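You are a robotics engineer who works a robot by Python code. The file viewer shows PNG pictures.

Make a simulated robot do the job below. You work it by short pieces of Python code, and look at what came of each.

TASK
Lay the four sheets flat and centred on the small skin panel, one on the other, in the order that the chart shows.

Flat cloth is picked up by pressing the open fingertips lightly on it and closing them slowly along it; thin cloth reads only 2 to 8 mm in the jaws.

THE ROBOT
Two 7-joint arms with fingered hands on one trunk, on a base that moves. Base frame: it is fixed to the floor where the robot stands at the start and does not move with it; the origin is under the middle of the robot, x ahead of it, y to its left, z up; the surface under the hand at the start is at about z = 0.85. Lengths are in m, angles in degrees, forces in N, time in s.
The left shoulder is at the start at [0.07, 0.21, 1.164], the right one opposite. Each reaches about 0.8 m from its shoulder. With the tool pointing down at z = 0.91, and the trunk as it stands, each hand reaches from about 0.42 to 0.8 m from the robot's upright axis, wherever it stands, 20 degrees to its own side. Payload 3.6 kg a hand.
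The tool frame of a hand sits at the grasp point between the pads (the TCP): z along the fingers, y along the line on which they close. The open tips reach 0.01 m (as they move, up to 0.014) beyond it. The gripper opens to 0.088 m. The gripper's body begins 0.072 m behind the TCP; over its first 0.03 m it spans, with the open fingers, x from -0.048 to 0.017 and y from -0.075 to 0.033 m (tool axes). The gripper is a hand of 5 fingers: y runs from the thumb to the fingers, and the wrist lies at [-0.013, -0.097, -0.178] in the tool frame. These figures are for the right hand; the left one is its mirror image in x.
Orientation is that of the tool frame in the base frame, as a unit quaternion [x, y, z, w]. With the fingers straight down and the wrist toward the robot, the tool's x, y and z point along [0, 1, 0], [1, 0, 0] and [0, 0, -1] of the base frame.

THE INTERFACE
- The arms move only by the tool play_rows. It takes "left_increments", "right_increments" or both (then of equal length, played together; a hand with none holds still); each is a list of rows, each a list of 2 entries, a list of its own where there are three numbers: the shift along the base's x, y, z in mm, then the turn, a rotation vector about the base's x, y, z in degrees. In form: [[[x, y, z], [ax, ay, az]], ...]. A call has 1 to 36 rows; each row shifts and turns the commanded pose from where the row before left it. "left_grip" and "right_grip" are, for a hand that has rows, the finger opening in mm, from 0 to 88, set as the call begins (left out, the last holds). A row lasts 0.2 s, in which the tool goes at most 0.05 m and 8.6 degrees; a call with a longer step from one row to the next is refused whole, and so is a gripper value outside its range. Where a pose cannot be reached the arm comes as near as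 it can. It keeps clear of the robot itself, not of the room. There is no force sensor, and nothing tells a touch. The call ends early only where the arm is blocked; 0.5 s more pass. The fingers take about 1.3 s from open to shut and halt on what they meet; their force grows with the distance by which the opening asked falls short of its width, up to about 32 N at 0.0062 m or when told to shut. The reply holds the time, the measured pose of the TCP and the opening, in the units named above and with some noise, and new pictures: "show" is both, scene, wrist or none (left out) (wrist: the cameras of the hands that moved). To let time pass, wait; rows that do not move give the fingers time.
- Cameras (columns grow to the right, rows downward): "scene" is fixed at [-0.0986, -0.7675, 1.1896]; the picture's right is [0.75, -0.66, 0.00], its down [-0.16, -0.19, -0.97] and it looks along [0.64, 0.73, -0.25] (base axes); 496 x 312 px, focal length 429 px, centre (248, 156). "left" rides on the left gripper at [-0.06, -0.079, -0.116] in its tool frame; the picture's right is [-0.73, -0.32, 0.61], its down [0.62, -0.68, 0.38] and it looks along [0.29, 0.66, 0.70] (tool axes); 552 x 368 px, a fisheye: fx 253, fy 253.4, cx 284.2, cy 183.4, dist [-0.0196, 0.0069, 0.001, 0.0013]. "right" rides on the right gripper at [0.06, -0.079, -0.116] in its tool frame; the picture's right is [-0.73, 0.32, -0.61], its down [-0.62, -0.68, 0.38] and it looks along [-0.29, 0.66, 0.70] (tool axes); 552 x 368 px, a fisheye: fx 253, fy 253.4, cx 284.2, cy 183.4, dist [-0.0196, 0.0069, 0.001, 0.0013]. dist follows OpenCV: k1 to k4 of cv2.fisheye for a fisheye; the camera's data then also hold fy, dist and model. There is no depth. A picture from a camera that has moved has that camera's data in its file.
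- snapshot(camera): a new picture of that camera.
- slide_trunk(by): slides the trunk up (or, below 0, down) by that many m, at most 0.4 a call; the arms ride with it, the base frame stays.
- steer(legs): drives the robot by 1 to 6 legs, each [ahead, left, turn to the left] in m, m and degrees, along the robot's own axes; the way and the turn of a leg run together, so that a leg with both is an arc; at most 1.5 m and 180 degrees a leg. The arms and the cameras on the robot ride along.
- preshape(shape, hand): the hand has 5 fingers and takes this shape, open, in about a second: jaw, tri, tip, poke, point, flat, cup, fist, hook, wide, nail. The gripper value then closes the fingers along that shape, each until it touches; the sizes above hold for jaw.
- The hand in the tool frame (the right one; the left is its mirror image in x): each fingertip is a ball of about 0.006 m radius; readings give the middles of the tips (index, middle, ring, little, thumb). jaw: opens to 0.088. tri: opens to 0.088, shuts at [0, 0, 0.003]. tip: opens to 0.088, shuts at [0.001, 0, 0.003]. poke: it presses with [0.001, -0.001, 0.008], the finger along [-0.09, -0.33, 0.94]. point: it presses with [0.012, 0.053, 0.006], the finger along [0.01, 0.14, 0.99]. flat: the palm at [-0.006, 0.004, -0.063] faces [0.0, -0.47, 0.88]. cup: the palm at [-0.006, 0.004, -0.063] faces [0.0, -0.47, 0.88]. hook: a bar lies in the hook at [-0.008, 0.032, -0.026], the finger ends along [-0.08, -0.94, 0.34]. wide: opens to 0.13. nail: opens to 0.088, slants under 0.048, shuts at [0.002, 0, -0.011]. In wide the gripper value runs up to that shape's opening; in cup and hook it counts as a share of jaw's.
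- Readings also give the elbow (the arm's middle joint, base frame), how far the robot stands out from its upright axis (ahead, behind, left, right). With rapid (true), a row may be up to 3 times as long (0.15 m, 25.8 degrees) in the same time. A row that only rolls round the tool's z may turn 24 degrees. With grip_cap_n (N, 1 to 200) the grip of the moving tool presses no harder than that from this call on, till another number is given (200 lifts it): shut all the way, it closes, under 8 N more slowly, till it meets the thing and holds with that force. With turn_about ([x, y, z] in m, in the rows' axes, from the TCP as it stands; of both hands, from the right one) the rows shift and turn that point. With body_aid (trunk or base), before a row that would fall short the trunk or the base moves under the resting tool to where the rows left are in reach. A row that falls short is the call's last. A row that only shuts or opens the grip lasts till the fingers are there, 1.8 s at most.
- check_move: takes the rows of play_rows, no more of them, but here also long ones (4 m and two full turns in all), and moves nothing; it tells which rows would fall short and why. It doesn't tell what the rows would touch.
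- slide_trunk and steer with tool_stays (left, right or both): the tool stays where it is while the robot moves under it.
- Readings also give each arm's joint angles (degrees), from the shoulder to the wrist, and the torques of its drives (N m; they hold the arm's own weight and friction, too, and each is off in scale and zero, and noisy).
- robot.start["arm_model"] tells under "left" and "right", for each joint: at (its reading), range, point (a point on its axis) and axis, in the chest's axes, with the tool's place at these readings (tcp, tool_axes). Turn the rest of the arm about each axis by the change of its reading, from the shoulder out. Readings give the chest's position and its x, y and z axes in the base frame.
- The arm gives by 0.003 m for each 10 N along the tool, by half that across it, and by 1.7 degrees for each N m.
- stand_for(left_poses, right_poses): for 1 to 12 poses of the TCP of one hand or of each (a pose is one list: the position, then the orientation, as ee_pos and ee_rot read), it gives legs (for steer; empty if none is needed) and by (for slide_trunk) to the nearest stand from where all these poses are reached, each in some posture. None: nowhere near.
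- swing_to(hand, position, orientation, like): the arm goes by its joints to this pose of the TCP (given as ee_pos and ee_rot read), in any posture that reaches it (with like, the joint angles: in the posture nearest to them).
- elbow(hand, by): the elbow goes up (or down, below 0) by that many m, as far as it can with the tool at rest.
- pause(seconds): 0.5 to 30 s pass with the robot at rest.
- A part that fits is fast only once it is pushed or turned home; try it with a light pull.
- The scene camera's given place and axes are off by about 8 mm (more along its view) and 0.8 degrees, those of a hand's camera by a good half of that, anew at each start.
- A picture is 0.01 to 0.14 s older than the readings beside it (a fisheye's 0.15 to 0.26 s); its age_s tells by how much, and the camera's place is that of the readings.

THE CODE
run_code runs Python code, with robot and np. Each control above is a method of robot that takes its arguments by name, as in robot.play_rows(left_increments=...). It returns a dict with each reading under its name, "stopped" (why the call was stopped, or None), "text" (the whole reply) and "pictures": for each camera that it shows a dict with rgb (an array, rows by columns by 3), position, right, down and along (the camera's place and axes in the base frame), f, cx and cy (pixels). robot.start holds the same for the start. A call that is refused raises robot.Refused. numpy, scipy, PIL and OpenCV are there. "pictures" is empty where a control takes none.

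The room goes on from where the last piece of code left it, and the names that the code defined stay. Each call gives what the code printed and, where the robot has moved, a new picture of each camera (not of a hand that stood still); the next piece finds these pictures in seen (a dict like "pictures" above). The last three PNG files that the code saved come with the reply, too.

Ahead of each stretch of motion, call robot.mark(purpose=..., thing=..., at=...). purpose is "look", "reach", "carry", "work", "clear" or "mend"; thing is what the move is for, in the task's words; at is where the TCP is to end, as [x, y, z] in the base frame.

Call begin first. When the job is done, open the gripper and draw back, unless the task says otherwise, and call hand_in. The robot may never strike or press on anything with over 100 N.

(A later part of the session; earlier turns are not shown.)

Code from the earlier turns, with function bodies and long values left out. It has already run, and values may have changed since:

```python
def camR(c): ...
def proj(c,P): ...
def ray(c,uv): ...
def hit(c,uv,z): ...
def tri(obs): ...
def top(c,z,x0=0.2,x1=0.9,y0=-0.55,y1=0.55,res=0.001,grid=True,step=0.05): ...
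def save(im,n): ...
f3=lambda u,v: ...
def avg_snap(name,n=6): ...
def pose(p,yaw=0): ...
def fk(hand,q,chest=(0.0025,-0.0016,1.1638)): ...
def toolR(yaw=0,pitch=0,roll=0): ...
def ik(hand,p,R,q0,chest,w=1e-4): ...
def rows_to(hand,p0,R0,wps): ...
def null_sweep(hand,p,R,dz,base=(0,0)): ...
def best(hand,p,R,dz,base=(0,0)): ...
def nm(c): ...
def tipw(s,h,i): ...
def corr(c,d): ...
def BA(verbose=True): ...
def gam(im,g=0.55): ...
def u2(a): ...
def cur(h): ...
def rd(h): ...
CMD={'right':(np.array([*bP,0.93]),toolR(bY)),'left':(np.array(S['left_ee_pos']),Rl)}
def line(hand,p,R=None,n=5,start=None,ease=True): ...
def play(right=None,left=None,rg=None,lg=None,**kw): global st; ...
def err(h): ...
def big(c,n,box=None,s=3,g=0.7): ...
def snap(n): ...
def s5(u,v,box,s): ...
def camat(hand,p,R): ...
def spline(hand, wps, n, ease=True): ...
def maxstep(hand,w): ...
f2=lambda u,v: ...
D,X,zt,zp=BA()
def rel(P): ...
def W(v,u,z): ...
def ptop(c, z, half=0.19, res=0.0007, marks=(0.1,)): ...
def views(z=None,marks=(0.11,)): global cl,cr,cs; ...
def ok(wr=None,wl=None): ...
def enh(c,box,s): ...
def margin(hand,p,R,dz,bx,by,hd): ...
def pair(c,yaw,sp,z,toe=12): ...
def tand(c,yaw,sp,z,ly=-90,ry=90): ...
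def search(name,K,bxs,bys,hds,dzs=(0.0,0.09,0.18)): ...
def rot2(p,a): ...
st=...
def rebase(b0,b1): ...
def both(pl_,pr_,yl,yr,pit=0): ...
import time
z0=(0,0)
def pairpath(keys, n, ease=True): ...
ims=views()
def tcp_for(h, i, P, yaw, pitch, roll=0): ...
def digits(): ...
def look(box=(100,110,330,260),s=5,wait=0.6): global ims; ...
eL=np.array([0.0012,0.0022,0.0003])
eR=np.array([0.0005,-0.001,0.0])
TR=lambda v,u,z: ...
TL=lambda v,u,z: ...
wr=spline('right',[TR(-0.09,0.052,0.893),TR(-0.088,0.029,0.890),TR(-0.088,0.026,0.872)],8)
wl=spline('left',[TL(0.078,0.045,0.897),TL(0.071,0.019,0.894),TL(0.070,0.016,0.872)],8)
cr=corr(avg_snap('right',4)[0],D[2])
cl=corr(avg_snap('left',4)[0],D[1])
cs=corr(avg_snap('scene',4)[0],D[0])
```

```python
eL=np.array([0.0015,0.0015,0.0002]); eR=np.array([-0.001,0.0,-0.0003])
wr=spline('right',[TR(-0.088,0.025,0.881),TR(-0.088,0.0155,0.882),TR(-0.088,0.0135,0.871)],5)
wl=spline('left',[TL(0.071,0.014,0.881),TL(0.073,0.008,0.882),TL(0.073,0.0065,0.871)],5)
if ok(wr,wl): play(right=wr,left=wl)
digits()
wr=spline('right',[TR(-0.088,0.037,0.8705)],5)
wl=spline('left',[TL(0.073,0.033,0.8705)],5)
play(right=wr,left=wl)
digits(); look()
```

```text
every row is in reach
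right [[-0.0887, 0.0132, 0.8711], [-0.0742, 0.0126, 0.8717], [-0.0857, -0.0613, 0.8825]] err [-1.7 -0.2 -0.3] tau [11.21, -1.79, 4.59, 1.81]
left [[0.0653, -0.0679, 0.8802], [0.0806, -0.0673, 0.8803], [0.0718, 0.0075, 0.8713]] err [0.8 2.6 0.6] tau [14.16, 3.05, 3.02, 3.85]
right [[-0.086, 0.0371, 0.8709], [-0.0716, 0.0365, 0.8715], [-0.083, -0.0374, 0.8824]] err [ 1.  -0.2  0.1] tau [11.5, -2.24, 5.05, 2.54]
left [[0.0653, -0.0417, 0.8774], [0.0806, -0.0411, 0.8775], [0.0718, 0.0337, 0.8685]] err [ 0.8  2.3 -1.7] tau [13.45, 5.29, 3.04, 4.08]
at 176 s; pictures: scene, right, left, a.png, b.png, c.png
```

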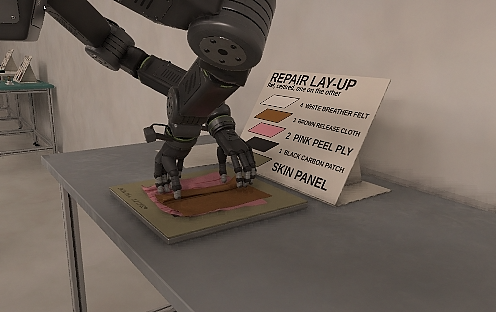

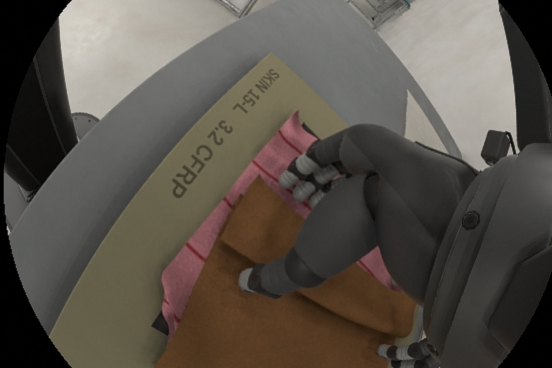

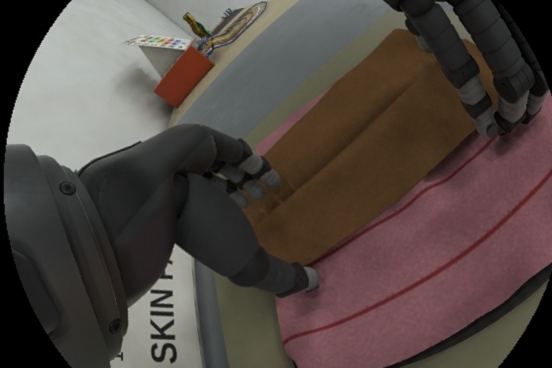

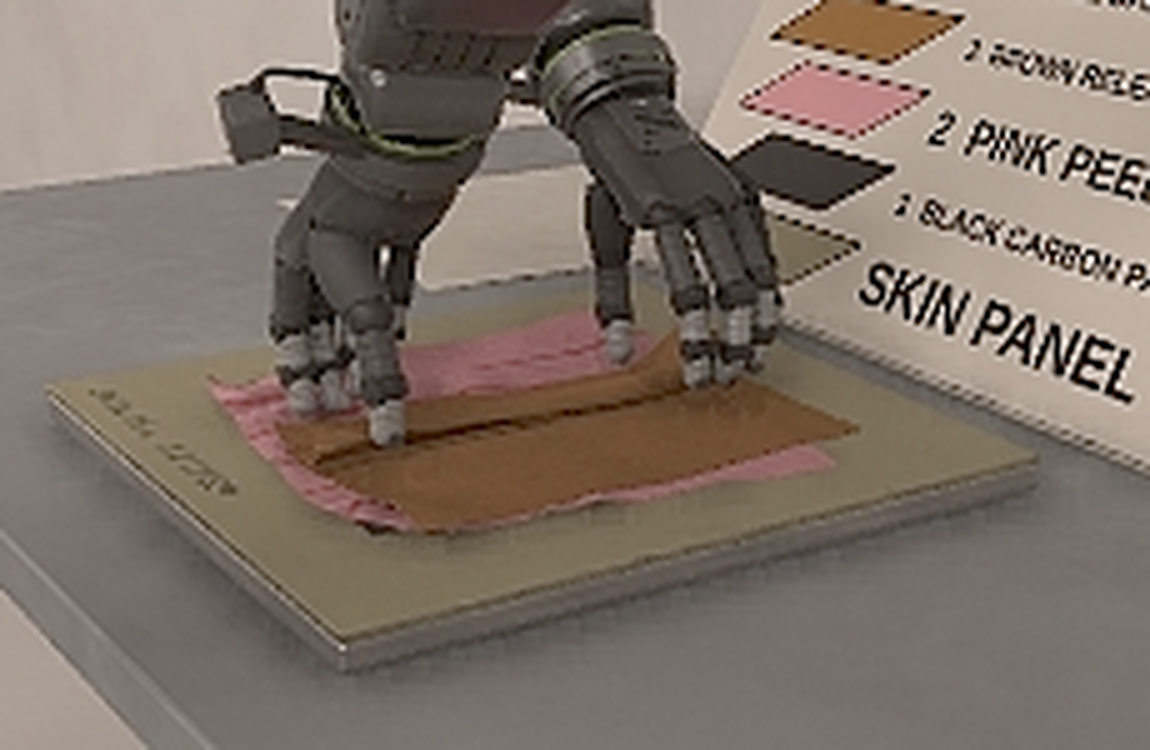

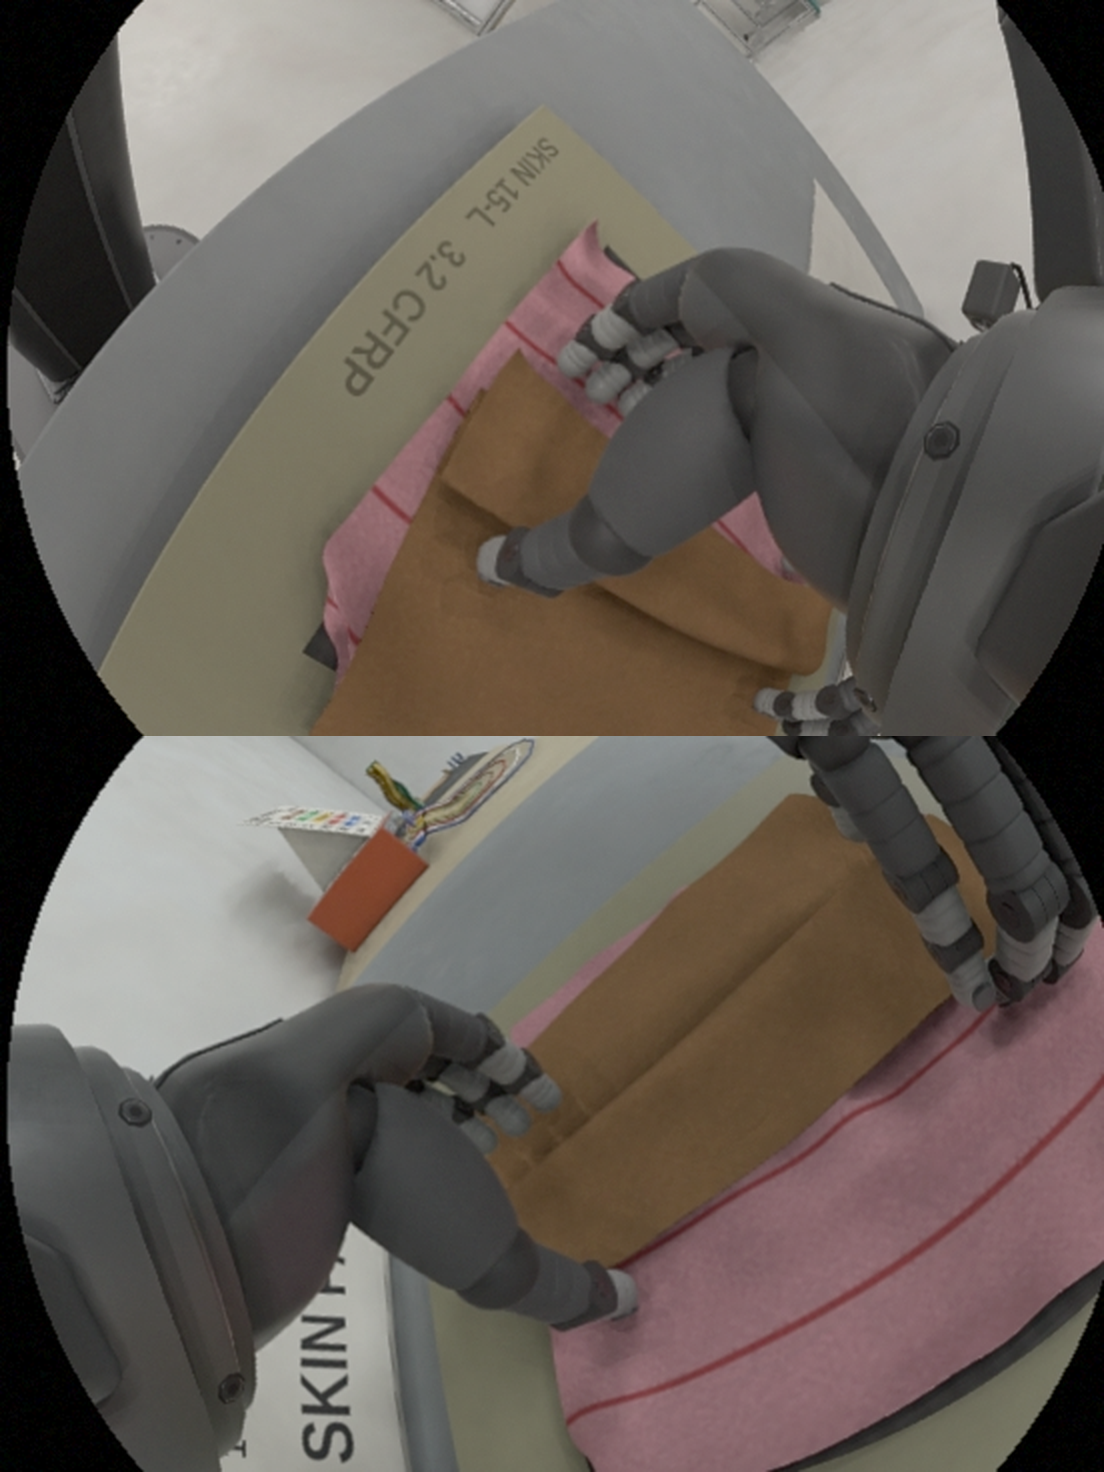

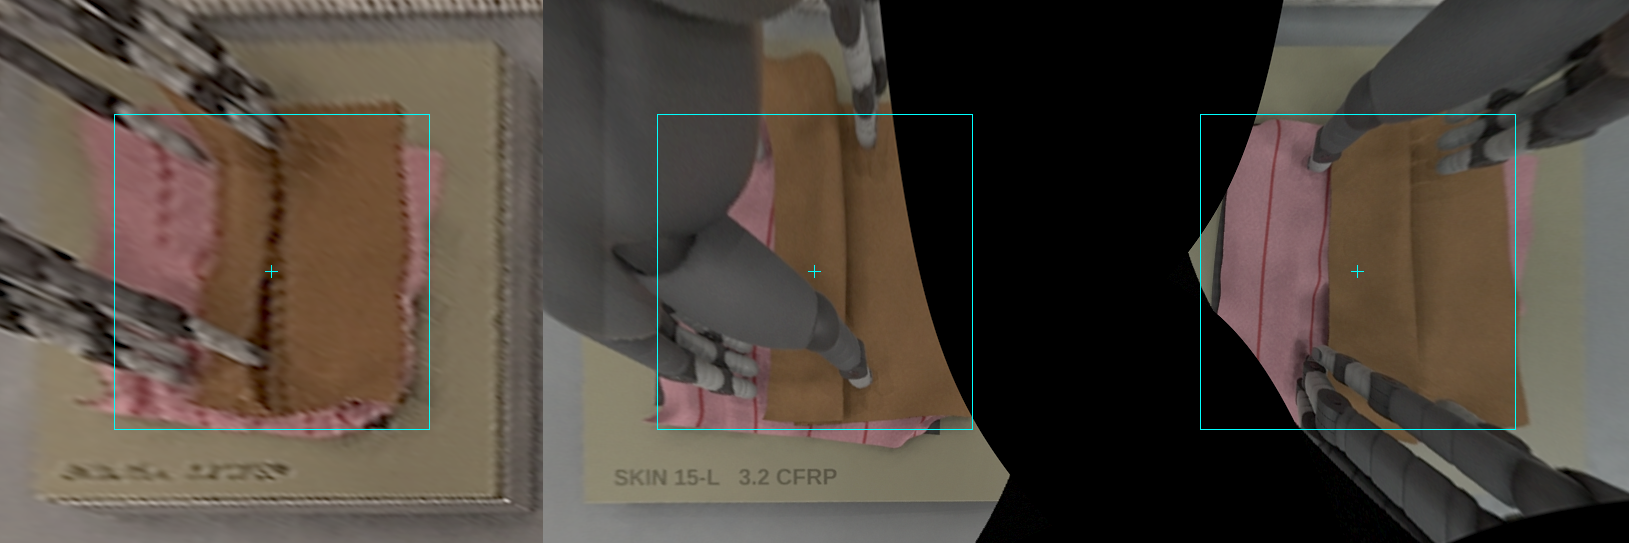

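```python
eL=np.array([0.0012,0.002,0.0]); eR=np.array([0.0,0.0,0.0])
TR=lambda v,u,z,p=6:(tcp_for('right',0,W(v,u,z),83,p)-eR,83,p)
TLf=lambda v,u,z,p=6:(tcp_for('left',0,W(v,u,z),-97,p)-eL,-97,p)
print(rel(tipw(st,'left',0)))
robot.mark(purpose='mend',thing='brown release cloth',at=[float(x) for x in TLf(-0.008,0.1,0.869)[0]])
wr=spline('right',[TR(-0.086,0.03,0.889),TR(-0.078,-0.035,0.897),TR(-0.035,-0.062,0.892),TR(-0.012,-0.064,0.880),TR(-0.012,-0.064,0.8665)],13)
wl=spline('left',[TLf(0.065,-0.038,0.899,-3),TLf(0.055,0.008,0.904,5),TLf(0.015,0.013,0.897),TLf(-0.008,0.010,0.886),TLf(-0.008,0.010,0.876)],13)
print(maxstep('right',wr),maxstep('left',wl))
for a,b in zip(wr,wl):
    ta=a[0]+a[1]@np.array(st['right_fingertips'][2]); tb=b[0]+b[1]@np.array(st['left_fingertips'][0]); print(rel(ta),rel(tb))
ok(wr,wl+spline('left',[TLf(-0.008,0.1,0.869)],3)[-1:])
```

```text
[ 0.0653 -0.0417  0.8834]
(np.float64(19.6), np.float64(0.7)) (np.float64(18.8), np.float64(2.6))
[-0.0591  0.0351  0.8885] [ 0.0645 -0.0438  0.8908]
[-0.0586  0.0315  0.8975] [ 0.0645 -0.0427  0.8985]
[-0.0576  0.0237  0.9009] [ 0.0641 -0.0404  0.9047]
[-0.0558  0.0092  0.9036] [ 0.0628 -0.0334  0.9074]
[-0.0535 -0.0101  0.9056] [ 0.0602 -0.0186  0.9092]
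[-0.0511 -0.0292  0.9066] [ 0.0567 -0.0022  0.9101]
[-0.0459 -0.0432  0.9064] [0.0527 0.0071 0.9098]
[-0.0298 -0.0542  0.9049] [0.0381 0.0106 0.9076]
[-0.012  -0.0608  0.9026] [0.0195 0.0113 0.9043]
[ 0.0033 -0.0632  0.8987] [0.0047 0.0097 0.9005]
[ 0.0148 -0.0639  0.8919] [-0.007   0.0081  0.8953]
[ 0.0156 -0.0639  0.8841] [-0.009   0.0079  0.8891]
[ 0.0156 -0.0639  0.8762] [-0.009   0.0079  0.882 ]
every row is in reach
at 176 s; pictures: scene
```

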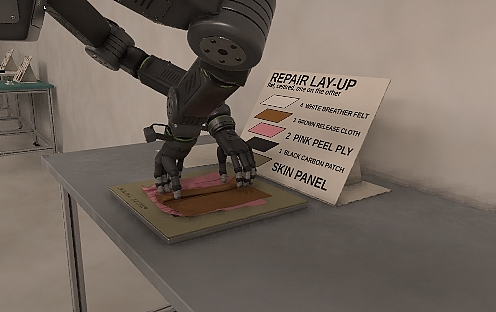

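```python
play(right=wr,left=wl)
digits(); look()
```

```text
right [[-0.0131, -0.0637, 0.8679], [0.0014, -0.0641, 0.8685], [-0.0087, -0.1384, 0.878]] err [-1.   0.4  1.3] tau [11.93, 0.02, 3.66, 1.5]
left [[-0.0076, 0.0108, 0.8771], [0.0077, 0.0115, 0.8774], [-0.0024, 0.0863, 0.8853]] err [1.3 2.8 0.9] tau [11.84, 4.63, 3.03, 4.01]
at 179 s; pictures: scene, right, left, a.png, b.png, c.png
```

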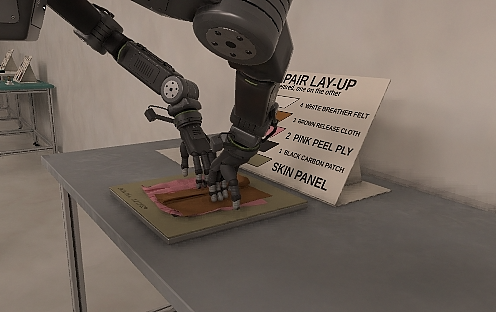

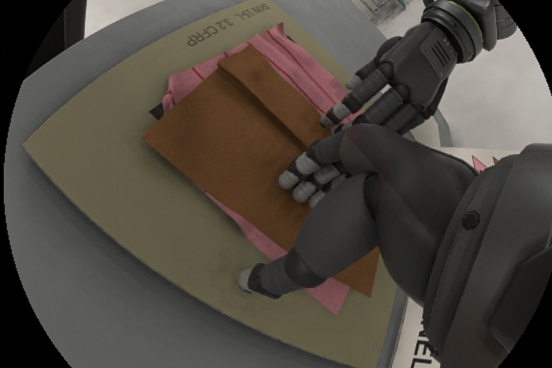

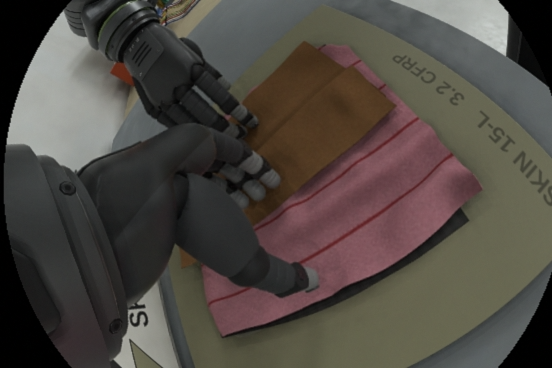

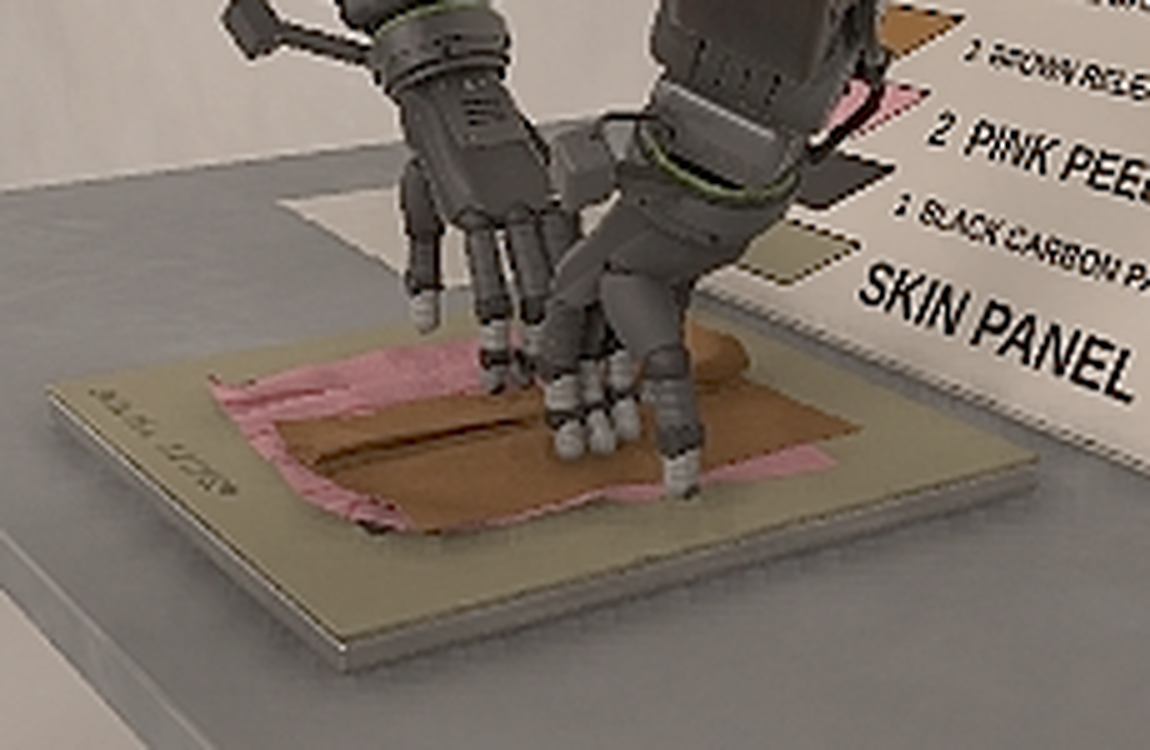

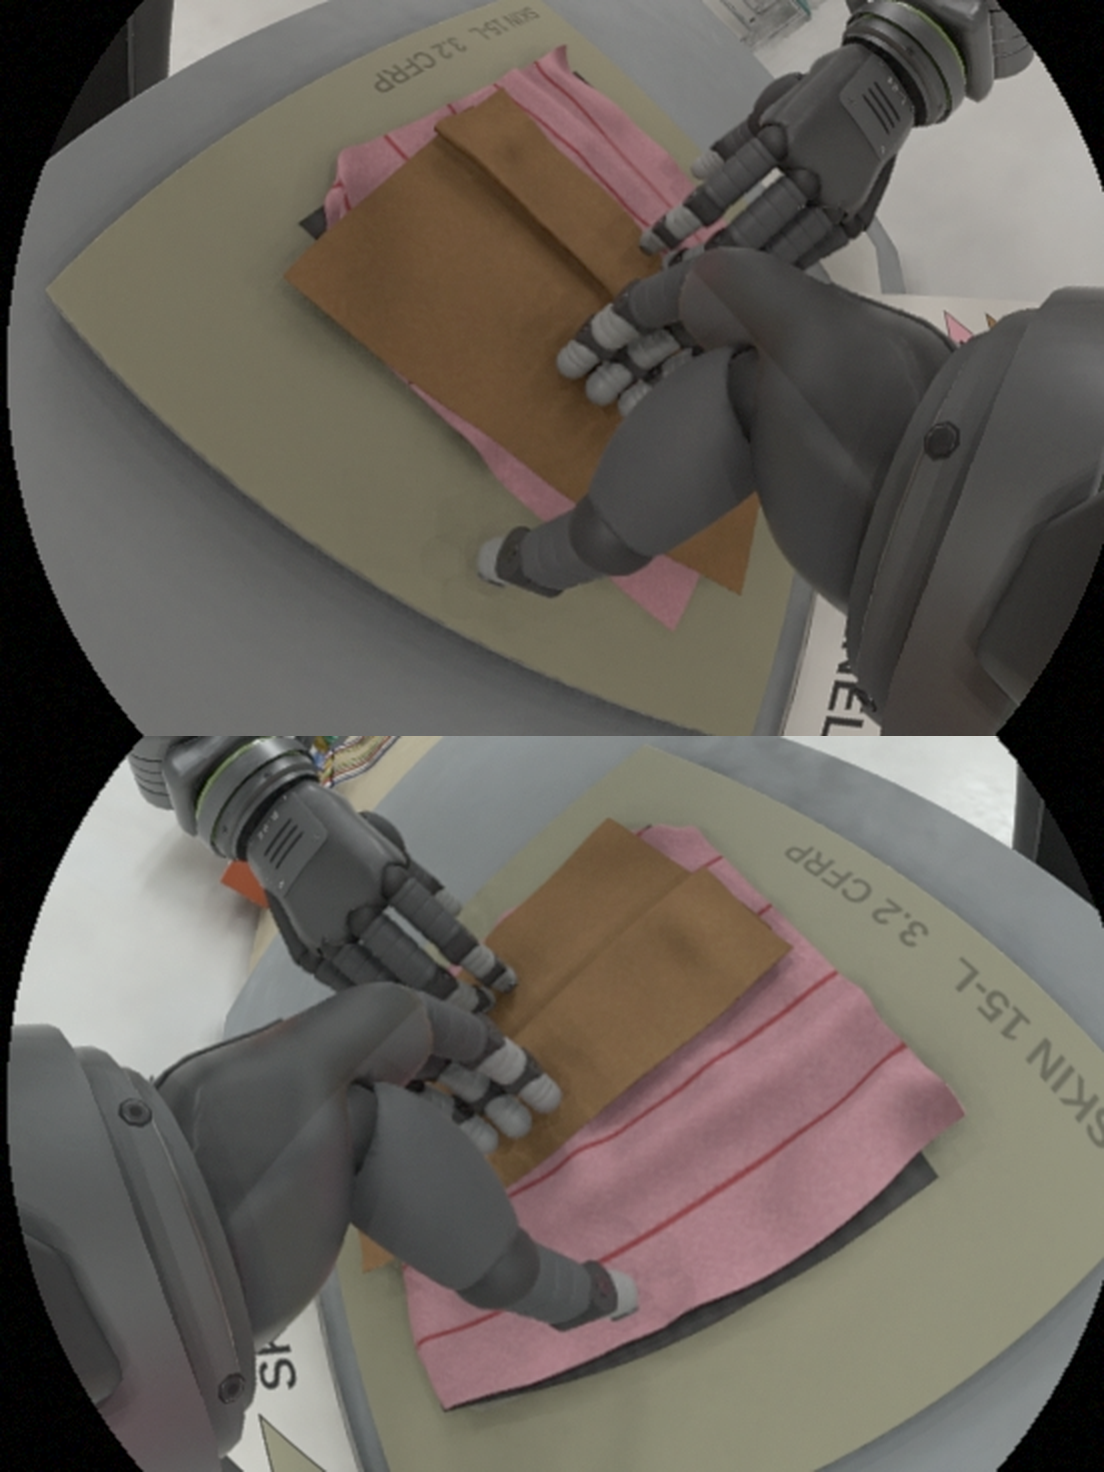

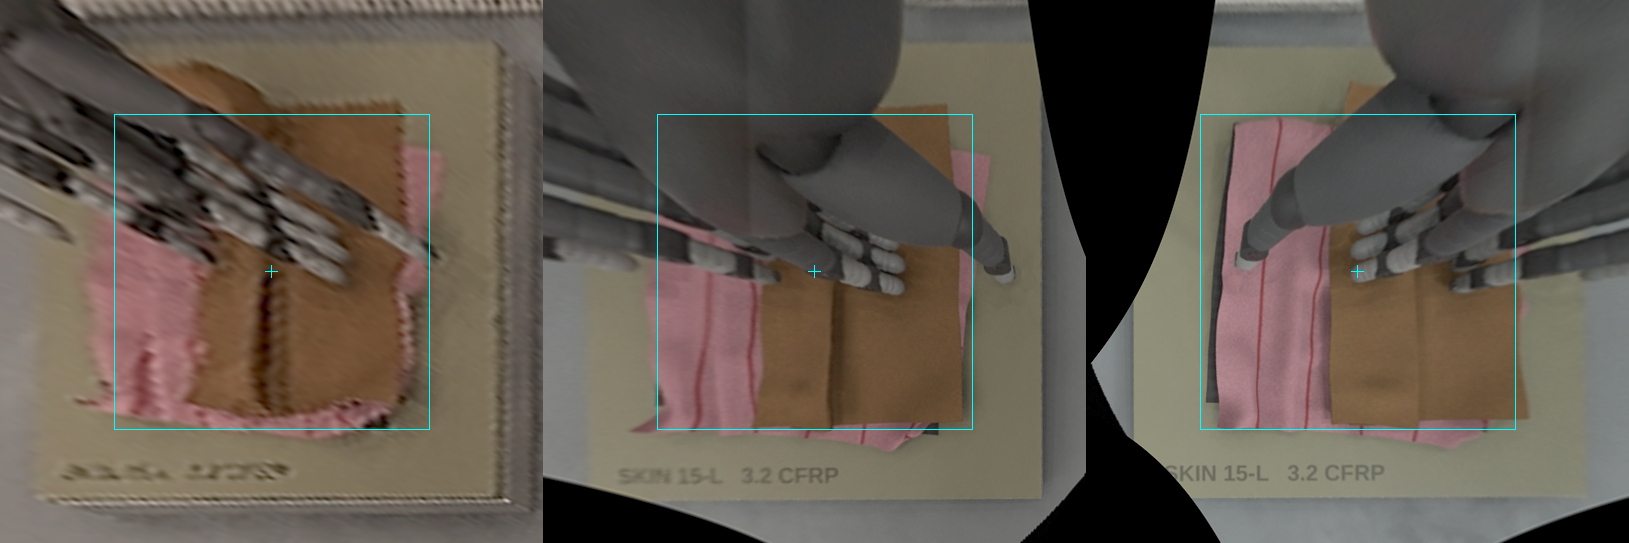

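```python
wr=spline('right',[TR(-0.012,-0.064,0.8645)],3)
wl=spline('left',[TLf(-0.008,0.009,0.8675)],3)
play(right=wr,left=wl); digits()
wl=spline('left',[TLf(-0.008,0.034,0.8678)],5)
play(left=wl); digits(); look()
```

```text
right [[-0.0136, -0.0629, 0.8682], [0.0001, -0.0633, 0.8697], [-0.0088, -0.1387, 0.8779]] err [-1.   0.1  3.4] tau [9.86, -0.11, 2.71, 0.85]
left [[-0.0082, 0.0102, 0.8681], [0.0065, 0.0104, 0.8679], [-0.0033, 0.0845, 0.8759]] err [0.3 2.1 0.1] tau [9.36, 4.39, 2.25, 3.06]
right [[-0.0135, -0.0641, 0.8692], [0.0002, -0.0634, 0.8692], [-0.0088, -0.1388, 0.8774]] err [-1.  -0.   2.9] tau [10.9, -0.67, 3.0, 1.23]
left [[-0.0077, 0.033, 0.8685], [0.0069, 0.034, 0.8683], [-0.0021, 0.1083, 0.8765]] err [1.8 2.  0.6] tau [9.99, 6.04, 2.5, 2.98]
at 183 s; pictures: scene, left, a.png, b.png, c.png
```

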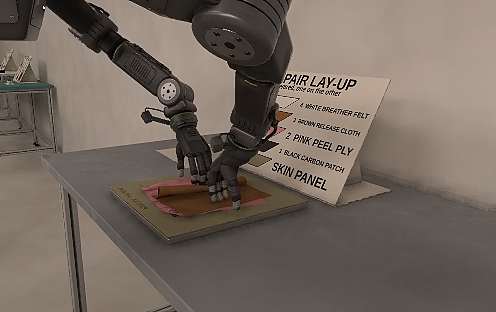

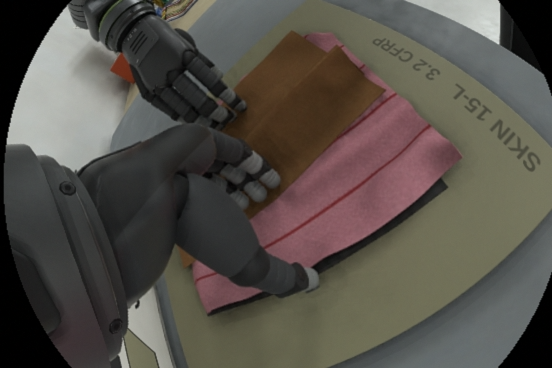

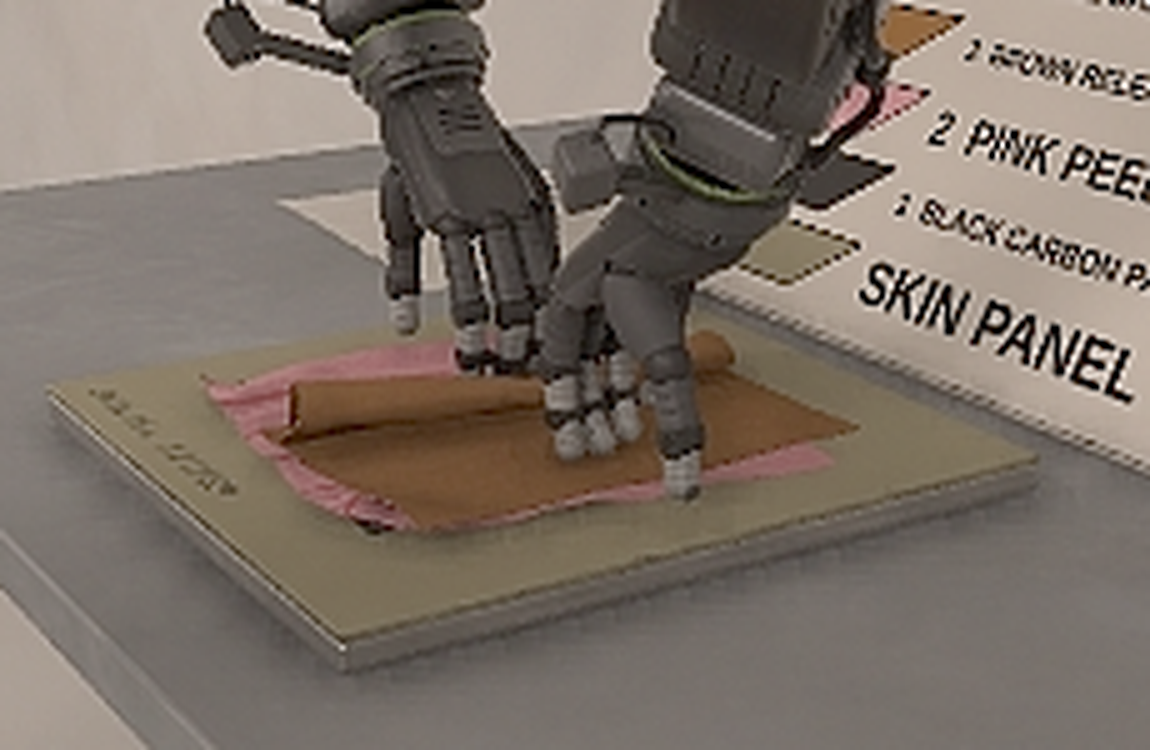

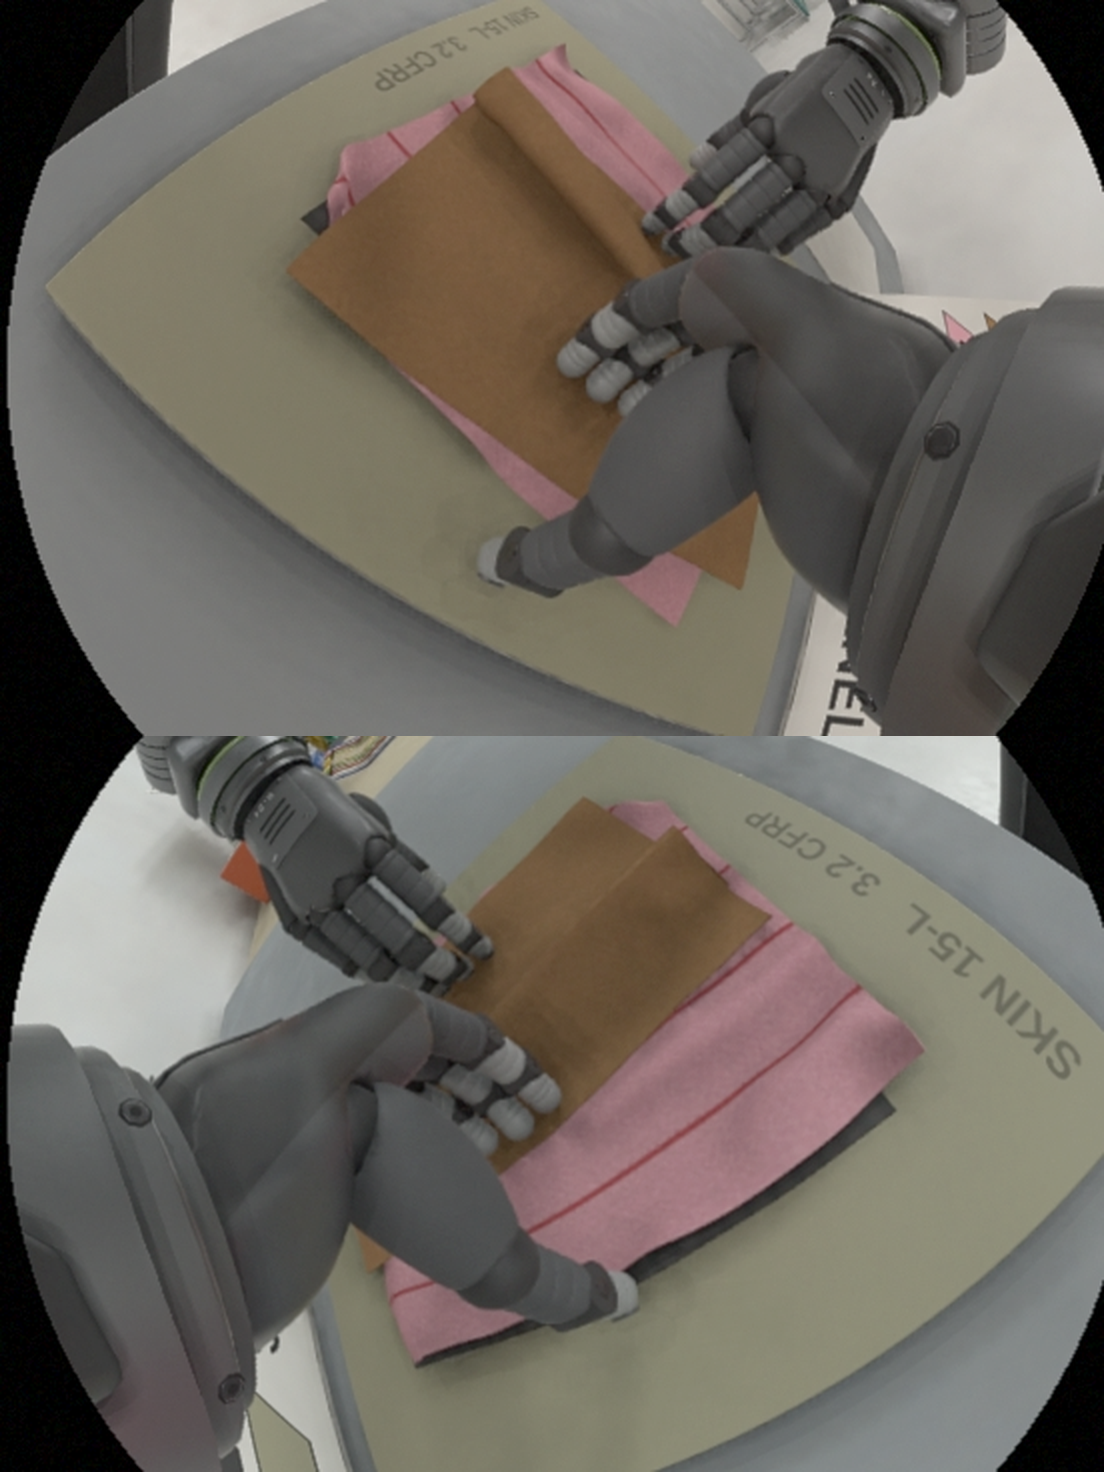

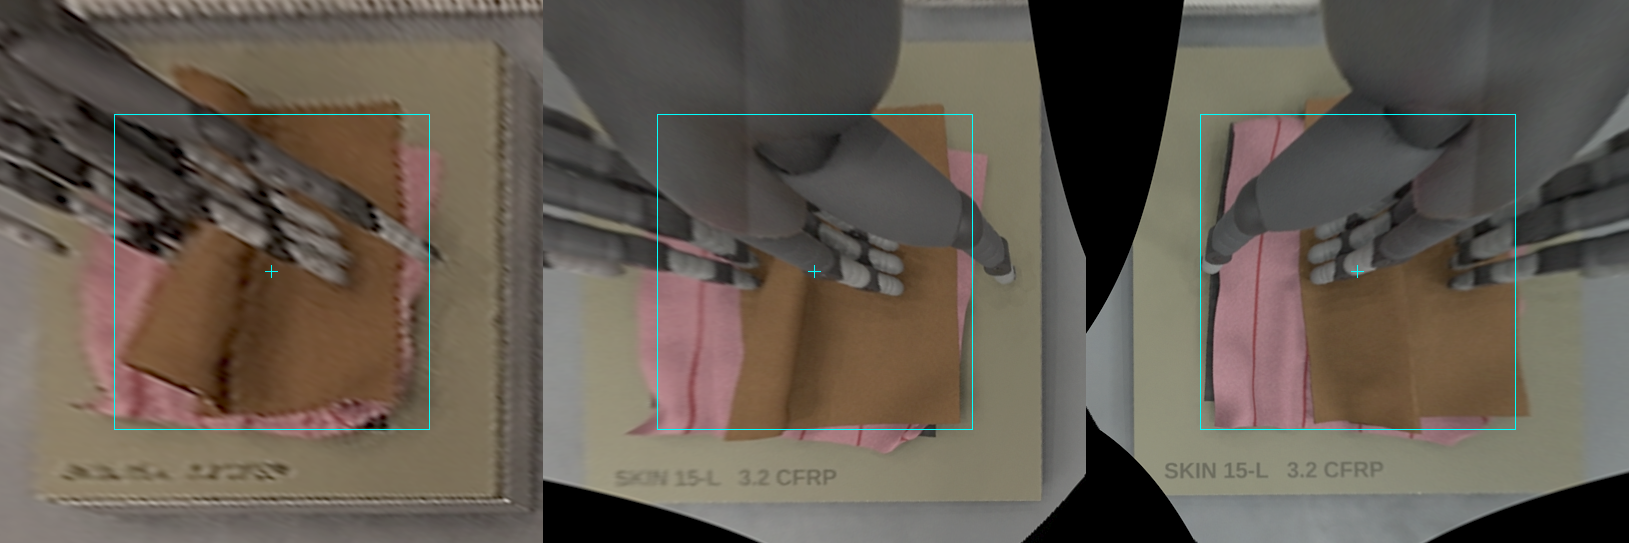

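```python
wl=spline('left',[TLf(-0.008,0.062,0.8678)],5)
play(left=wl); digits(); look()
```

```text
right [[-0.0136, -0.0641, 0.8695], [0.0001, -0.0634, 0.8695], [-0.0088, -0.1388, 0.8777]] err [-1.  -0.   3.2] tau [10.98, -0.51, 2.74, 0.82]
left [[-0.0082, 0.0617, 0.8695], [0.006, 0.0616, 0.8683], [-0.0026, 0.137, 0.8774]] err [0.6 1.8 1.4] tau [8.63, 7.97, 1.95, 2.68]
at 184 s; pictures: scene, left, a.png, b.png, c.png
```

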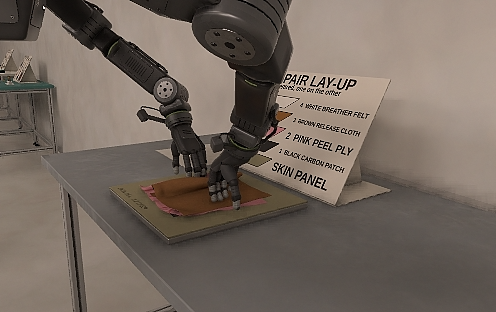

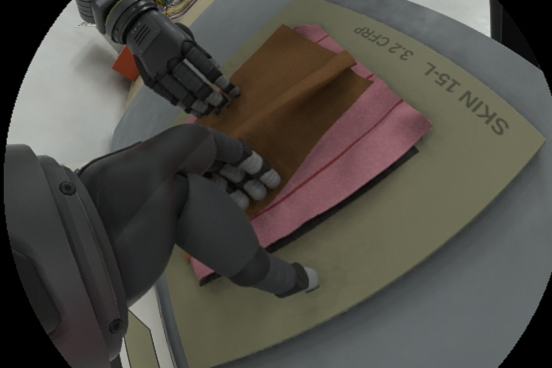

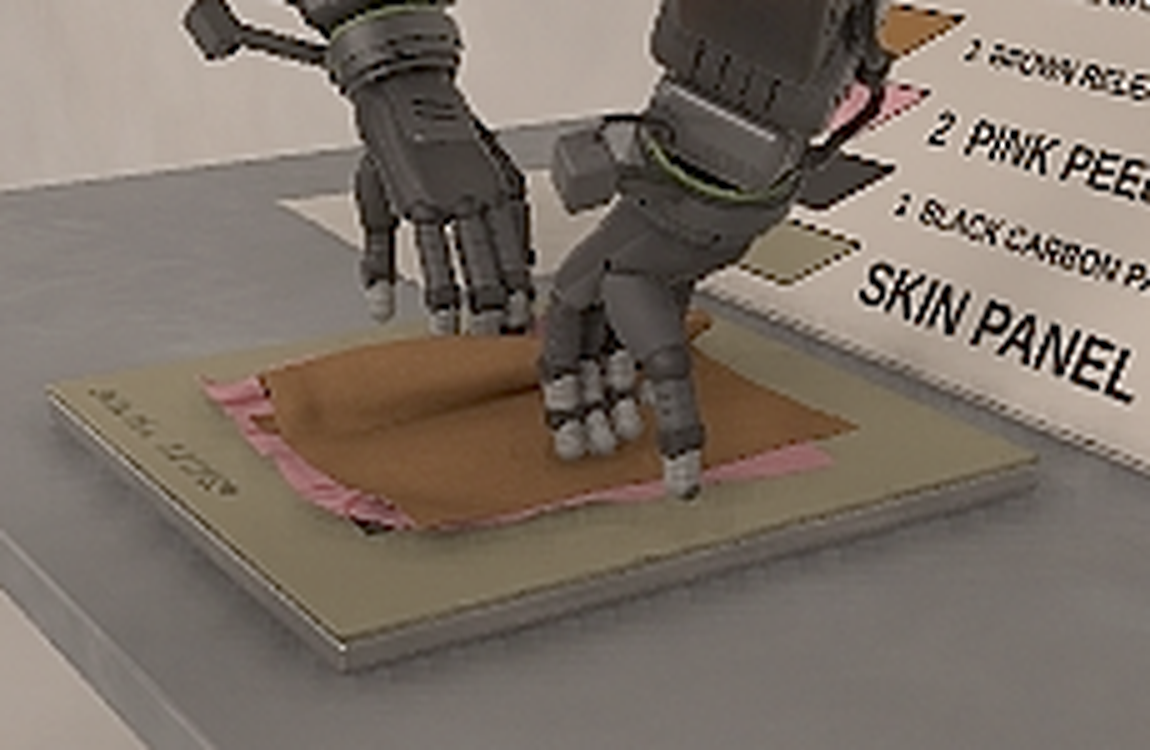

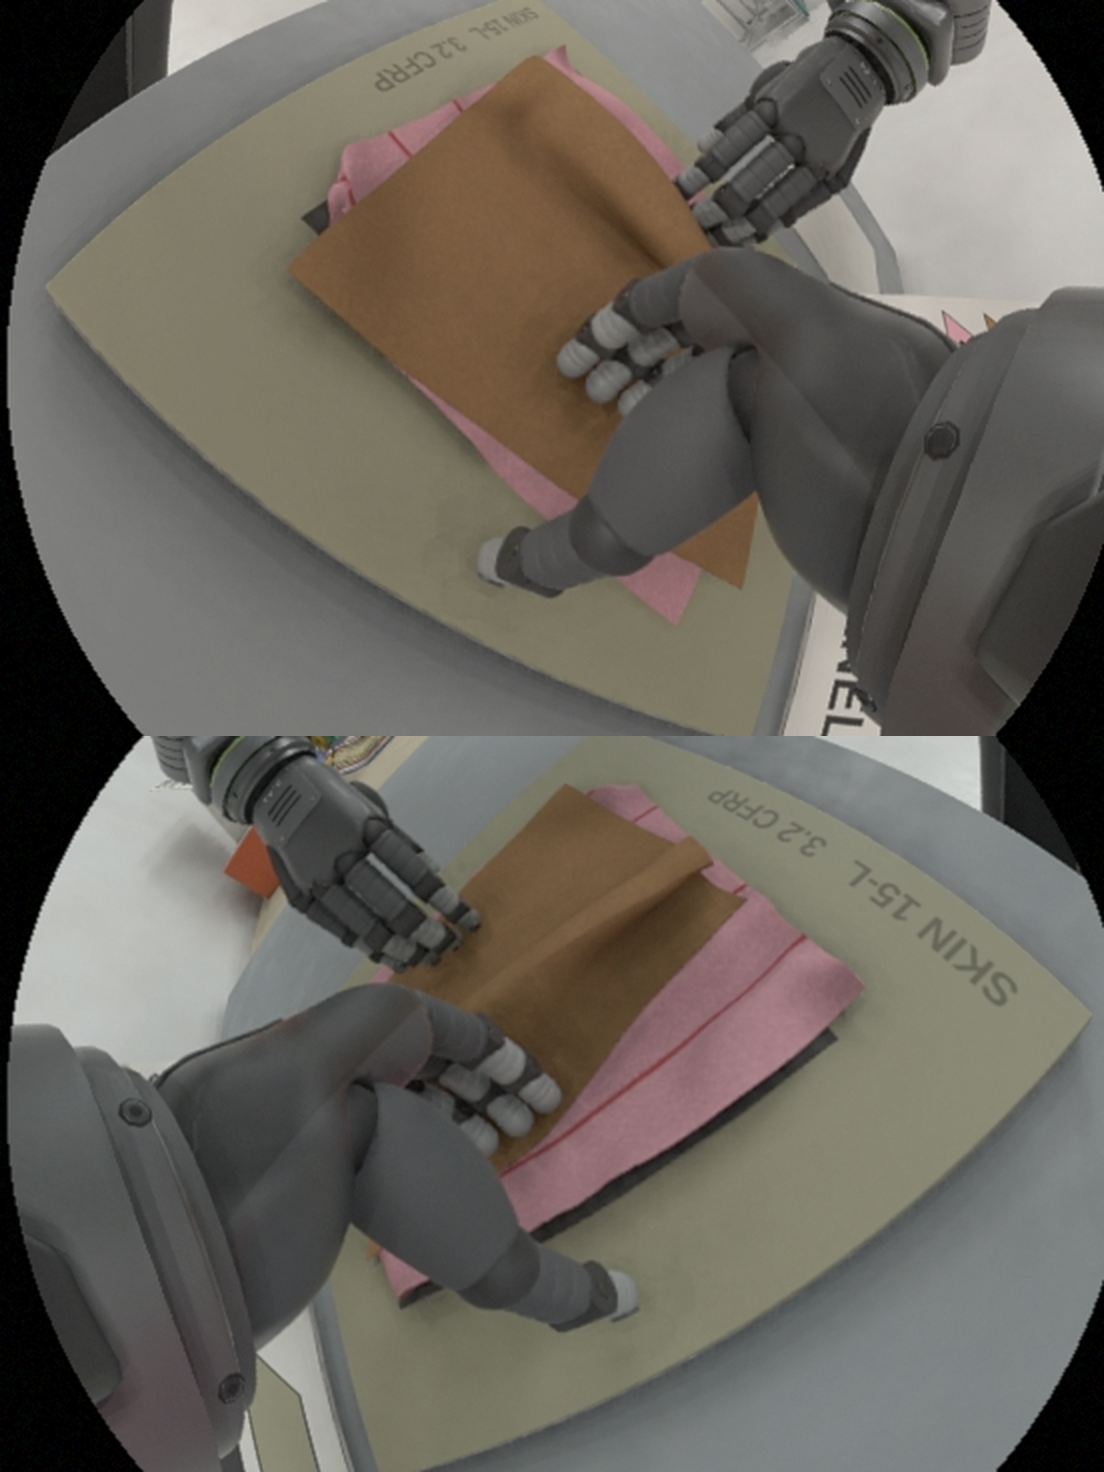

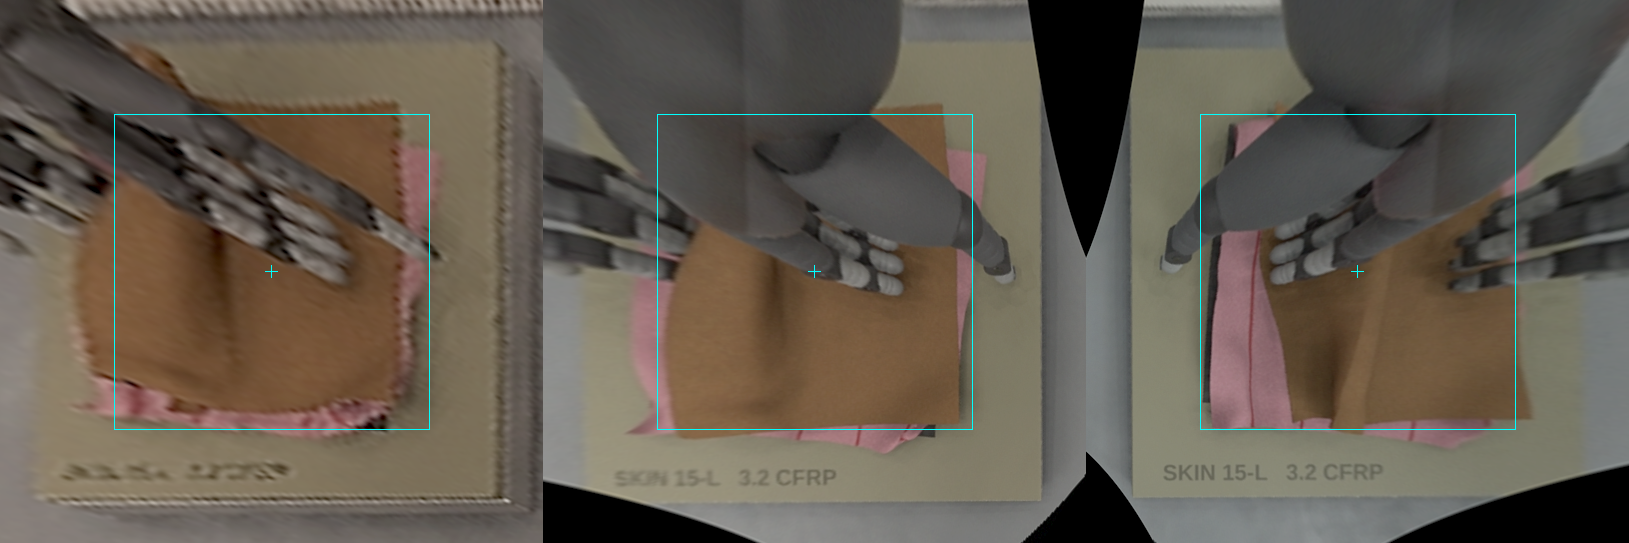

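```python
wl=spline('left',[TLf(-0.010,0.062,0.878),TLf(-0.045,0.058,0.886),TLf(-0.078,0.046,0.882),TLf(-0.080,0.040,0.874)],7)
print(maxstep('left',wl))
if ok(None,wl): play(left=wl)
digits(); look()
```

```text
(np.float64(19.2), np.float64(0.0))
every row is in reach
right [[-0.0134, -0.064, 0.8697], [0.0003, -0.0632, 0.8697], [-0.0086, -0.1387, 0.8777]] err [-0.8  0.1  3.3] tau [10.83, -0.04, 2.77, 0.85]
left [[-0.0801, 0.0402, 0.8737], [-0.0649, 0.0405, 0.8739], [-0.0745, 0.1155, 0.8819]] err [ 0.8  2.4 -0.5] tau [7.75, 6.33, 2.24, 4.54]
at 186 s; pictures: scene, left, a.png, b.png, c.png
```

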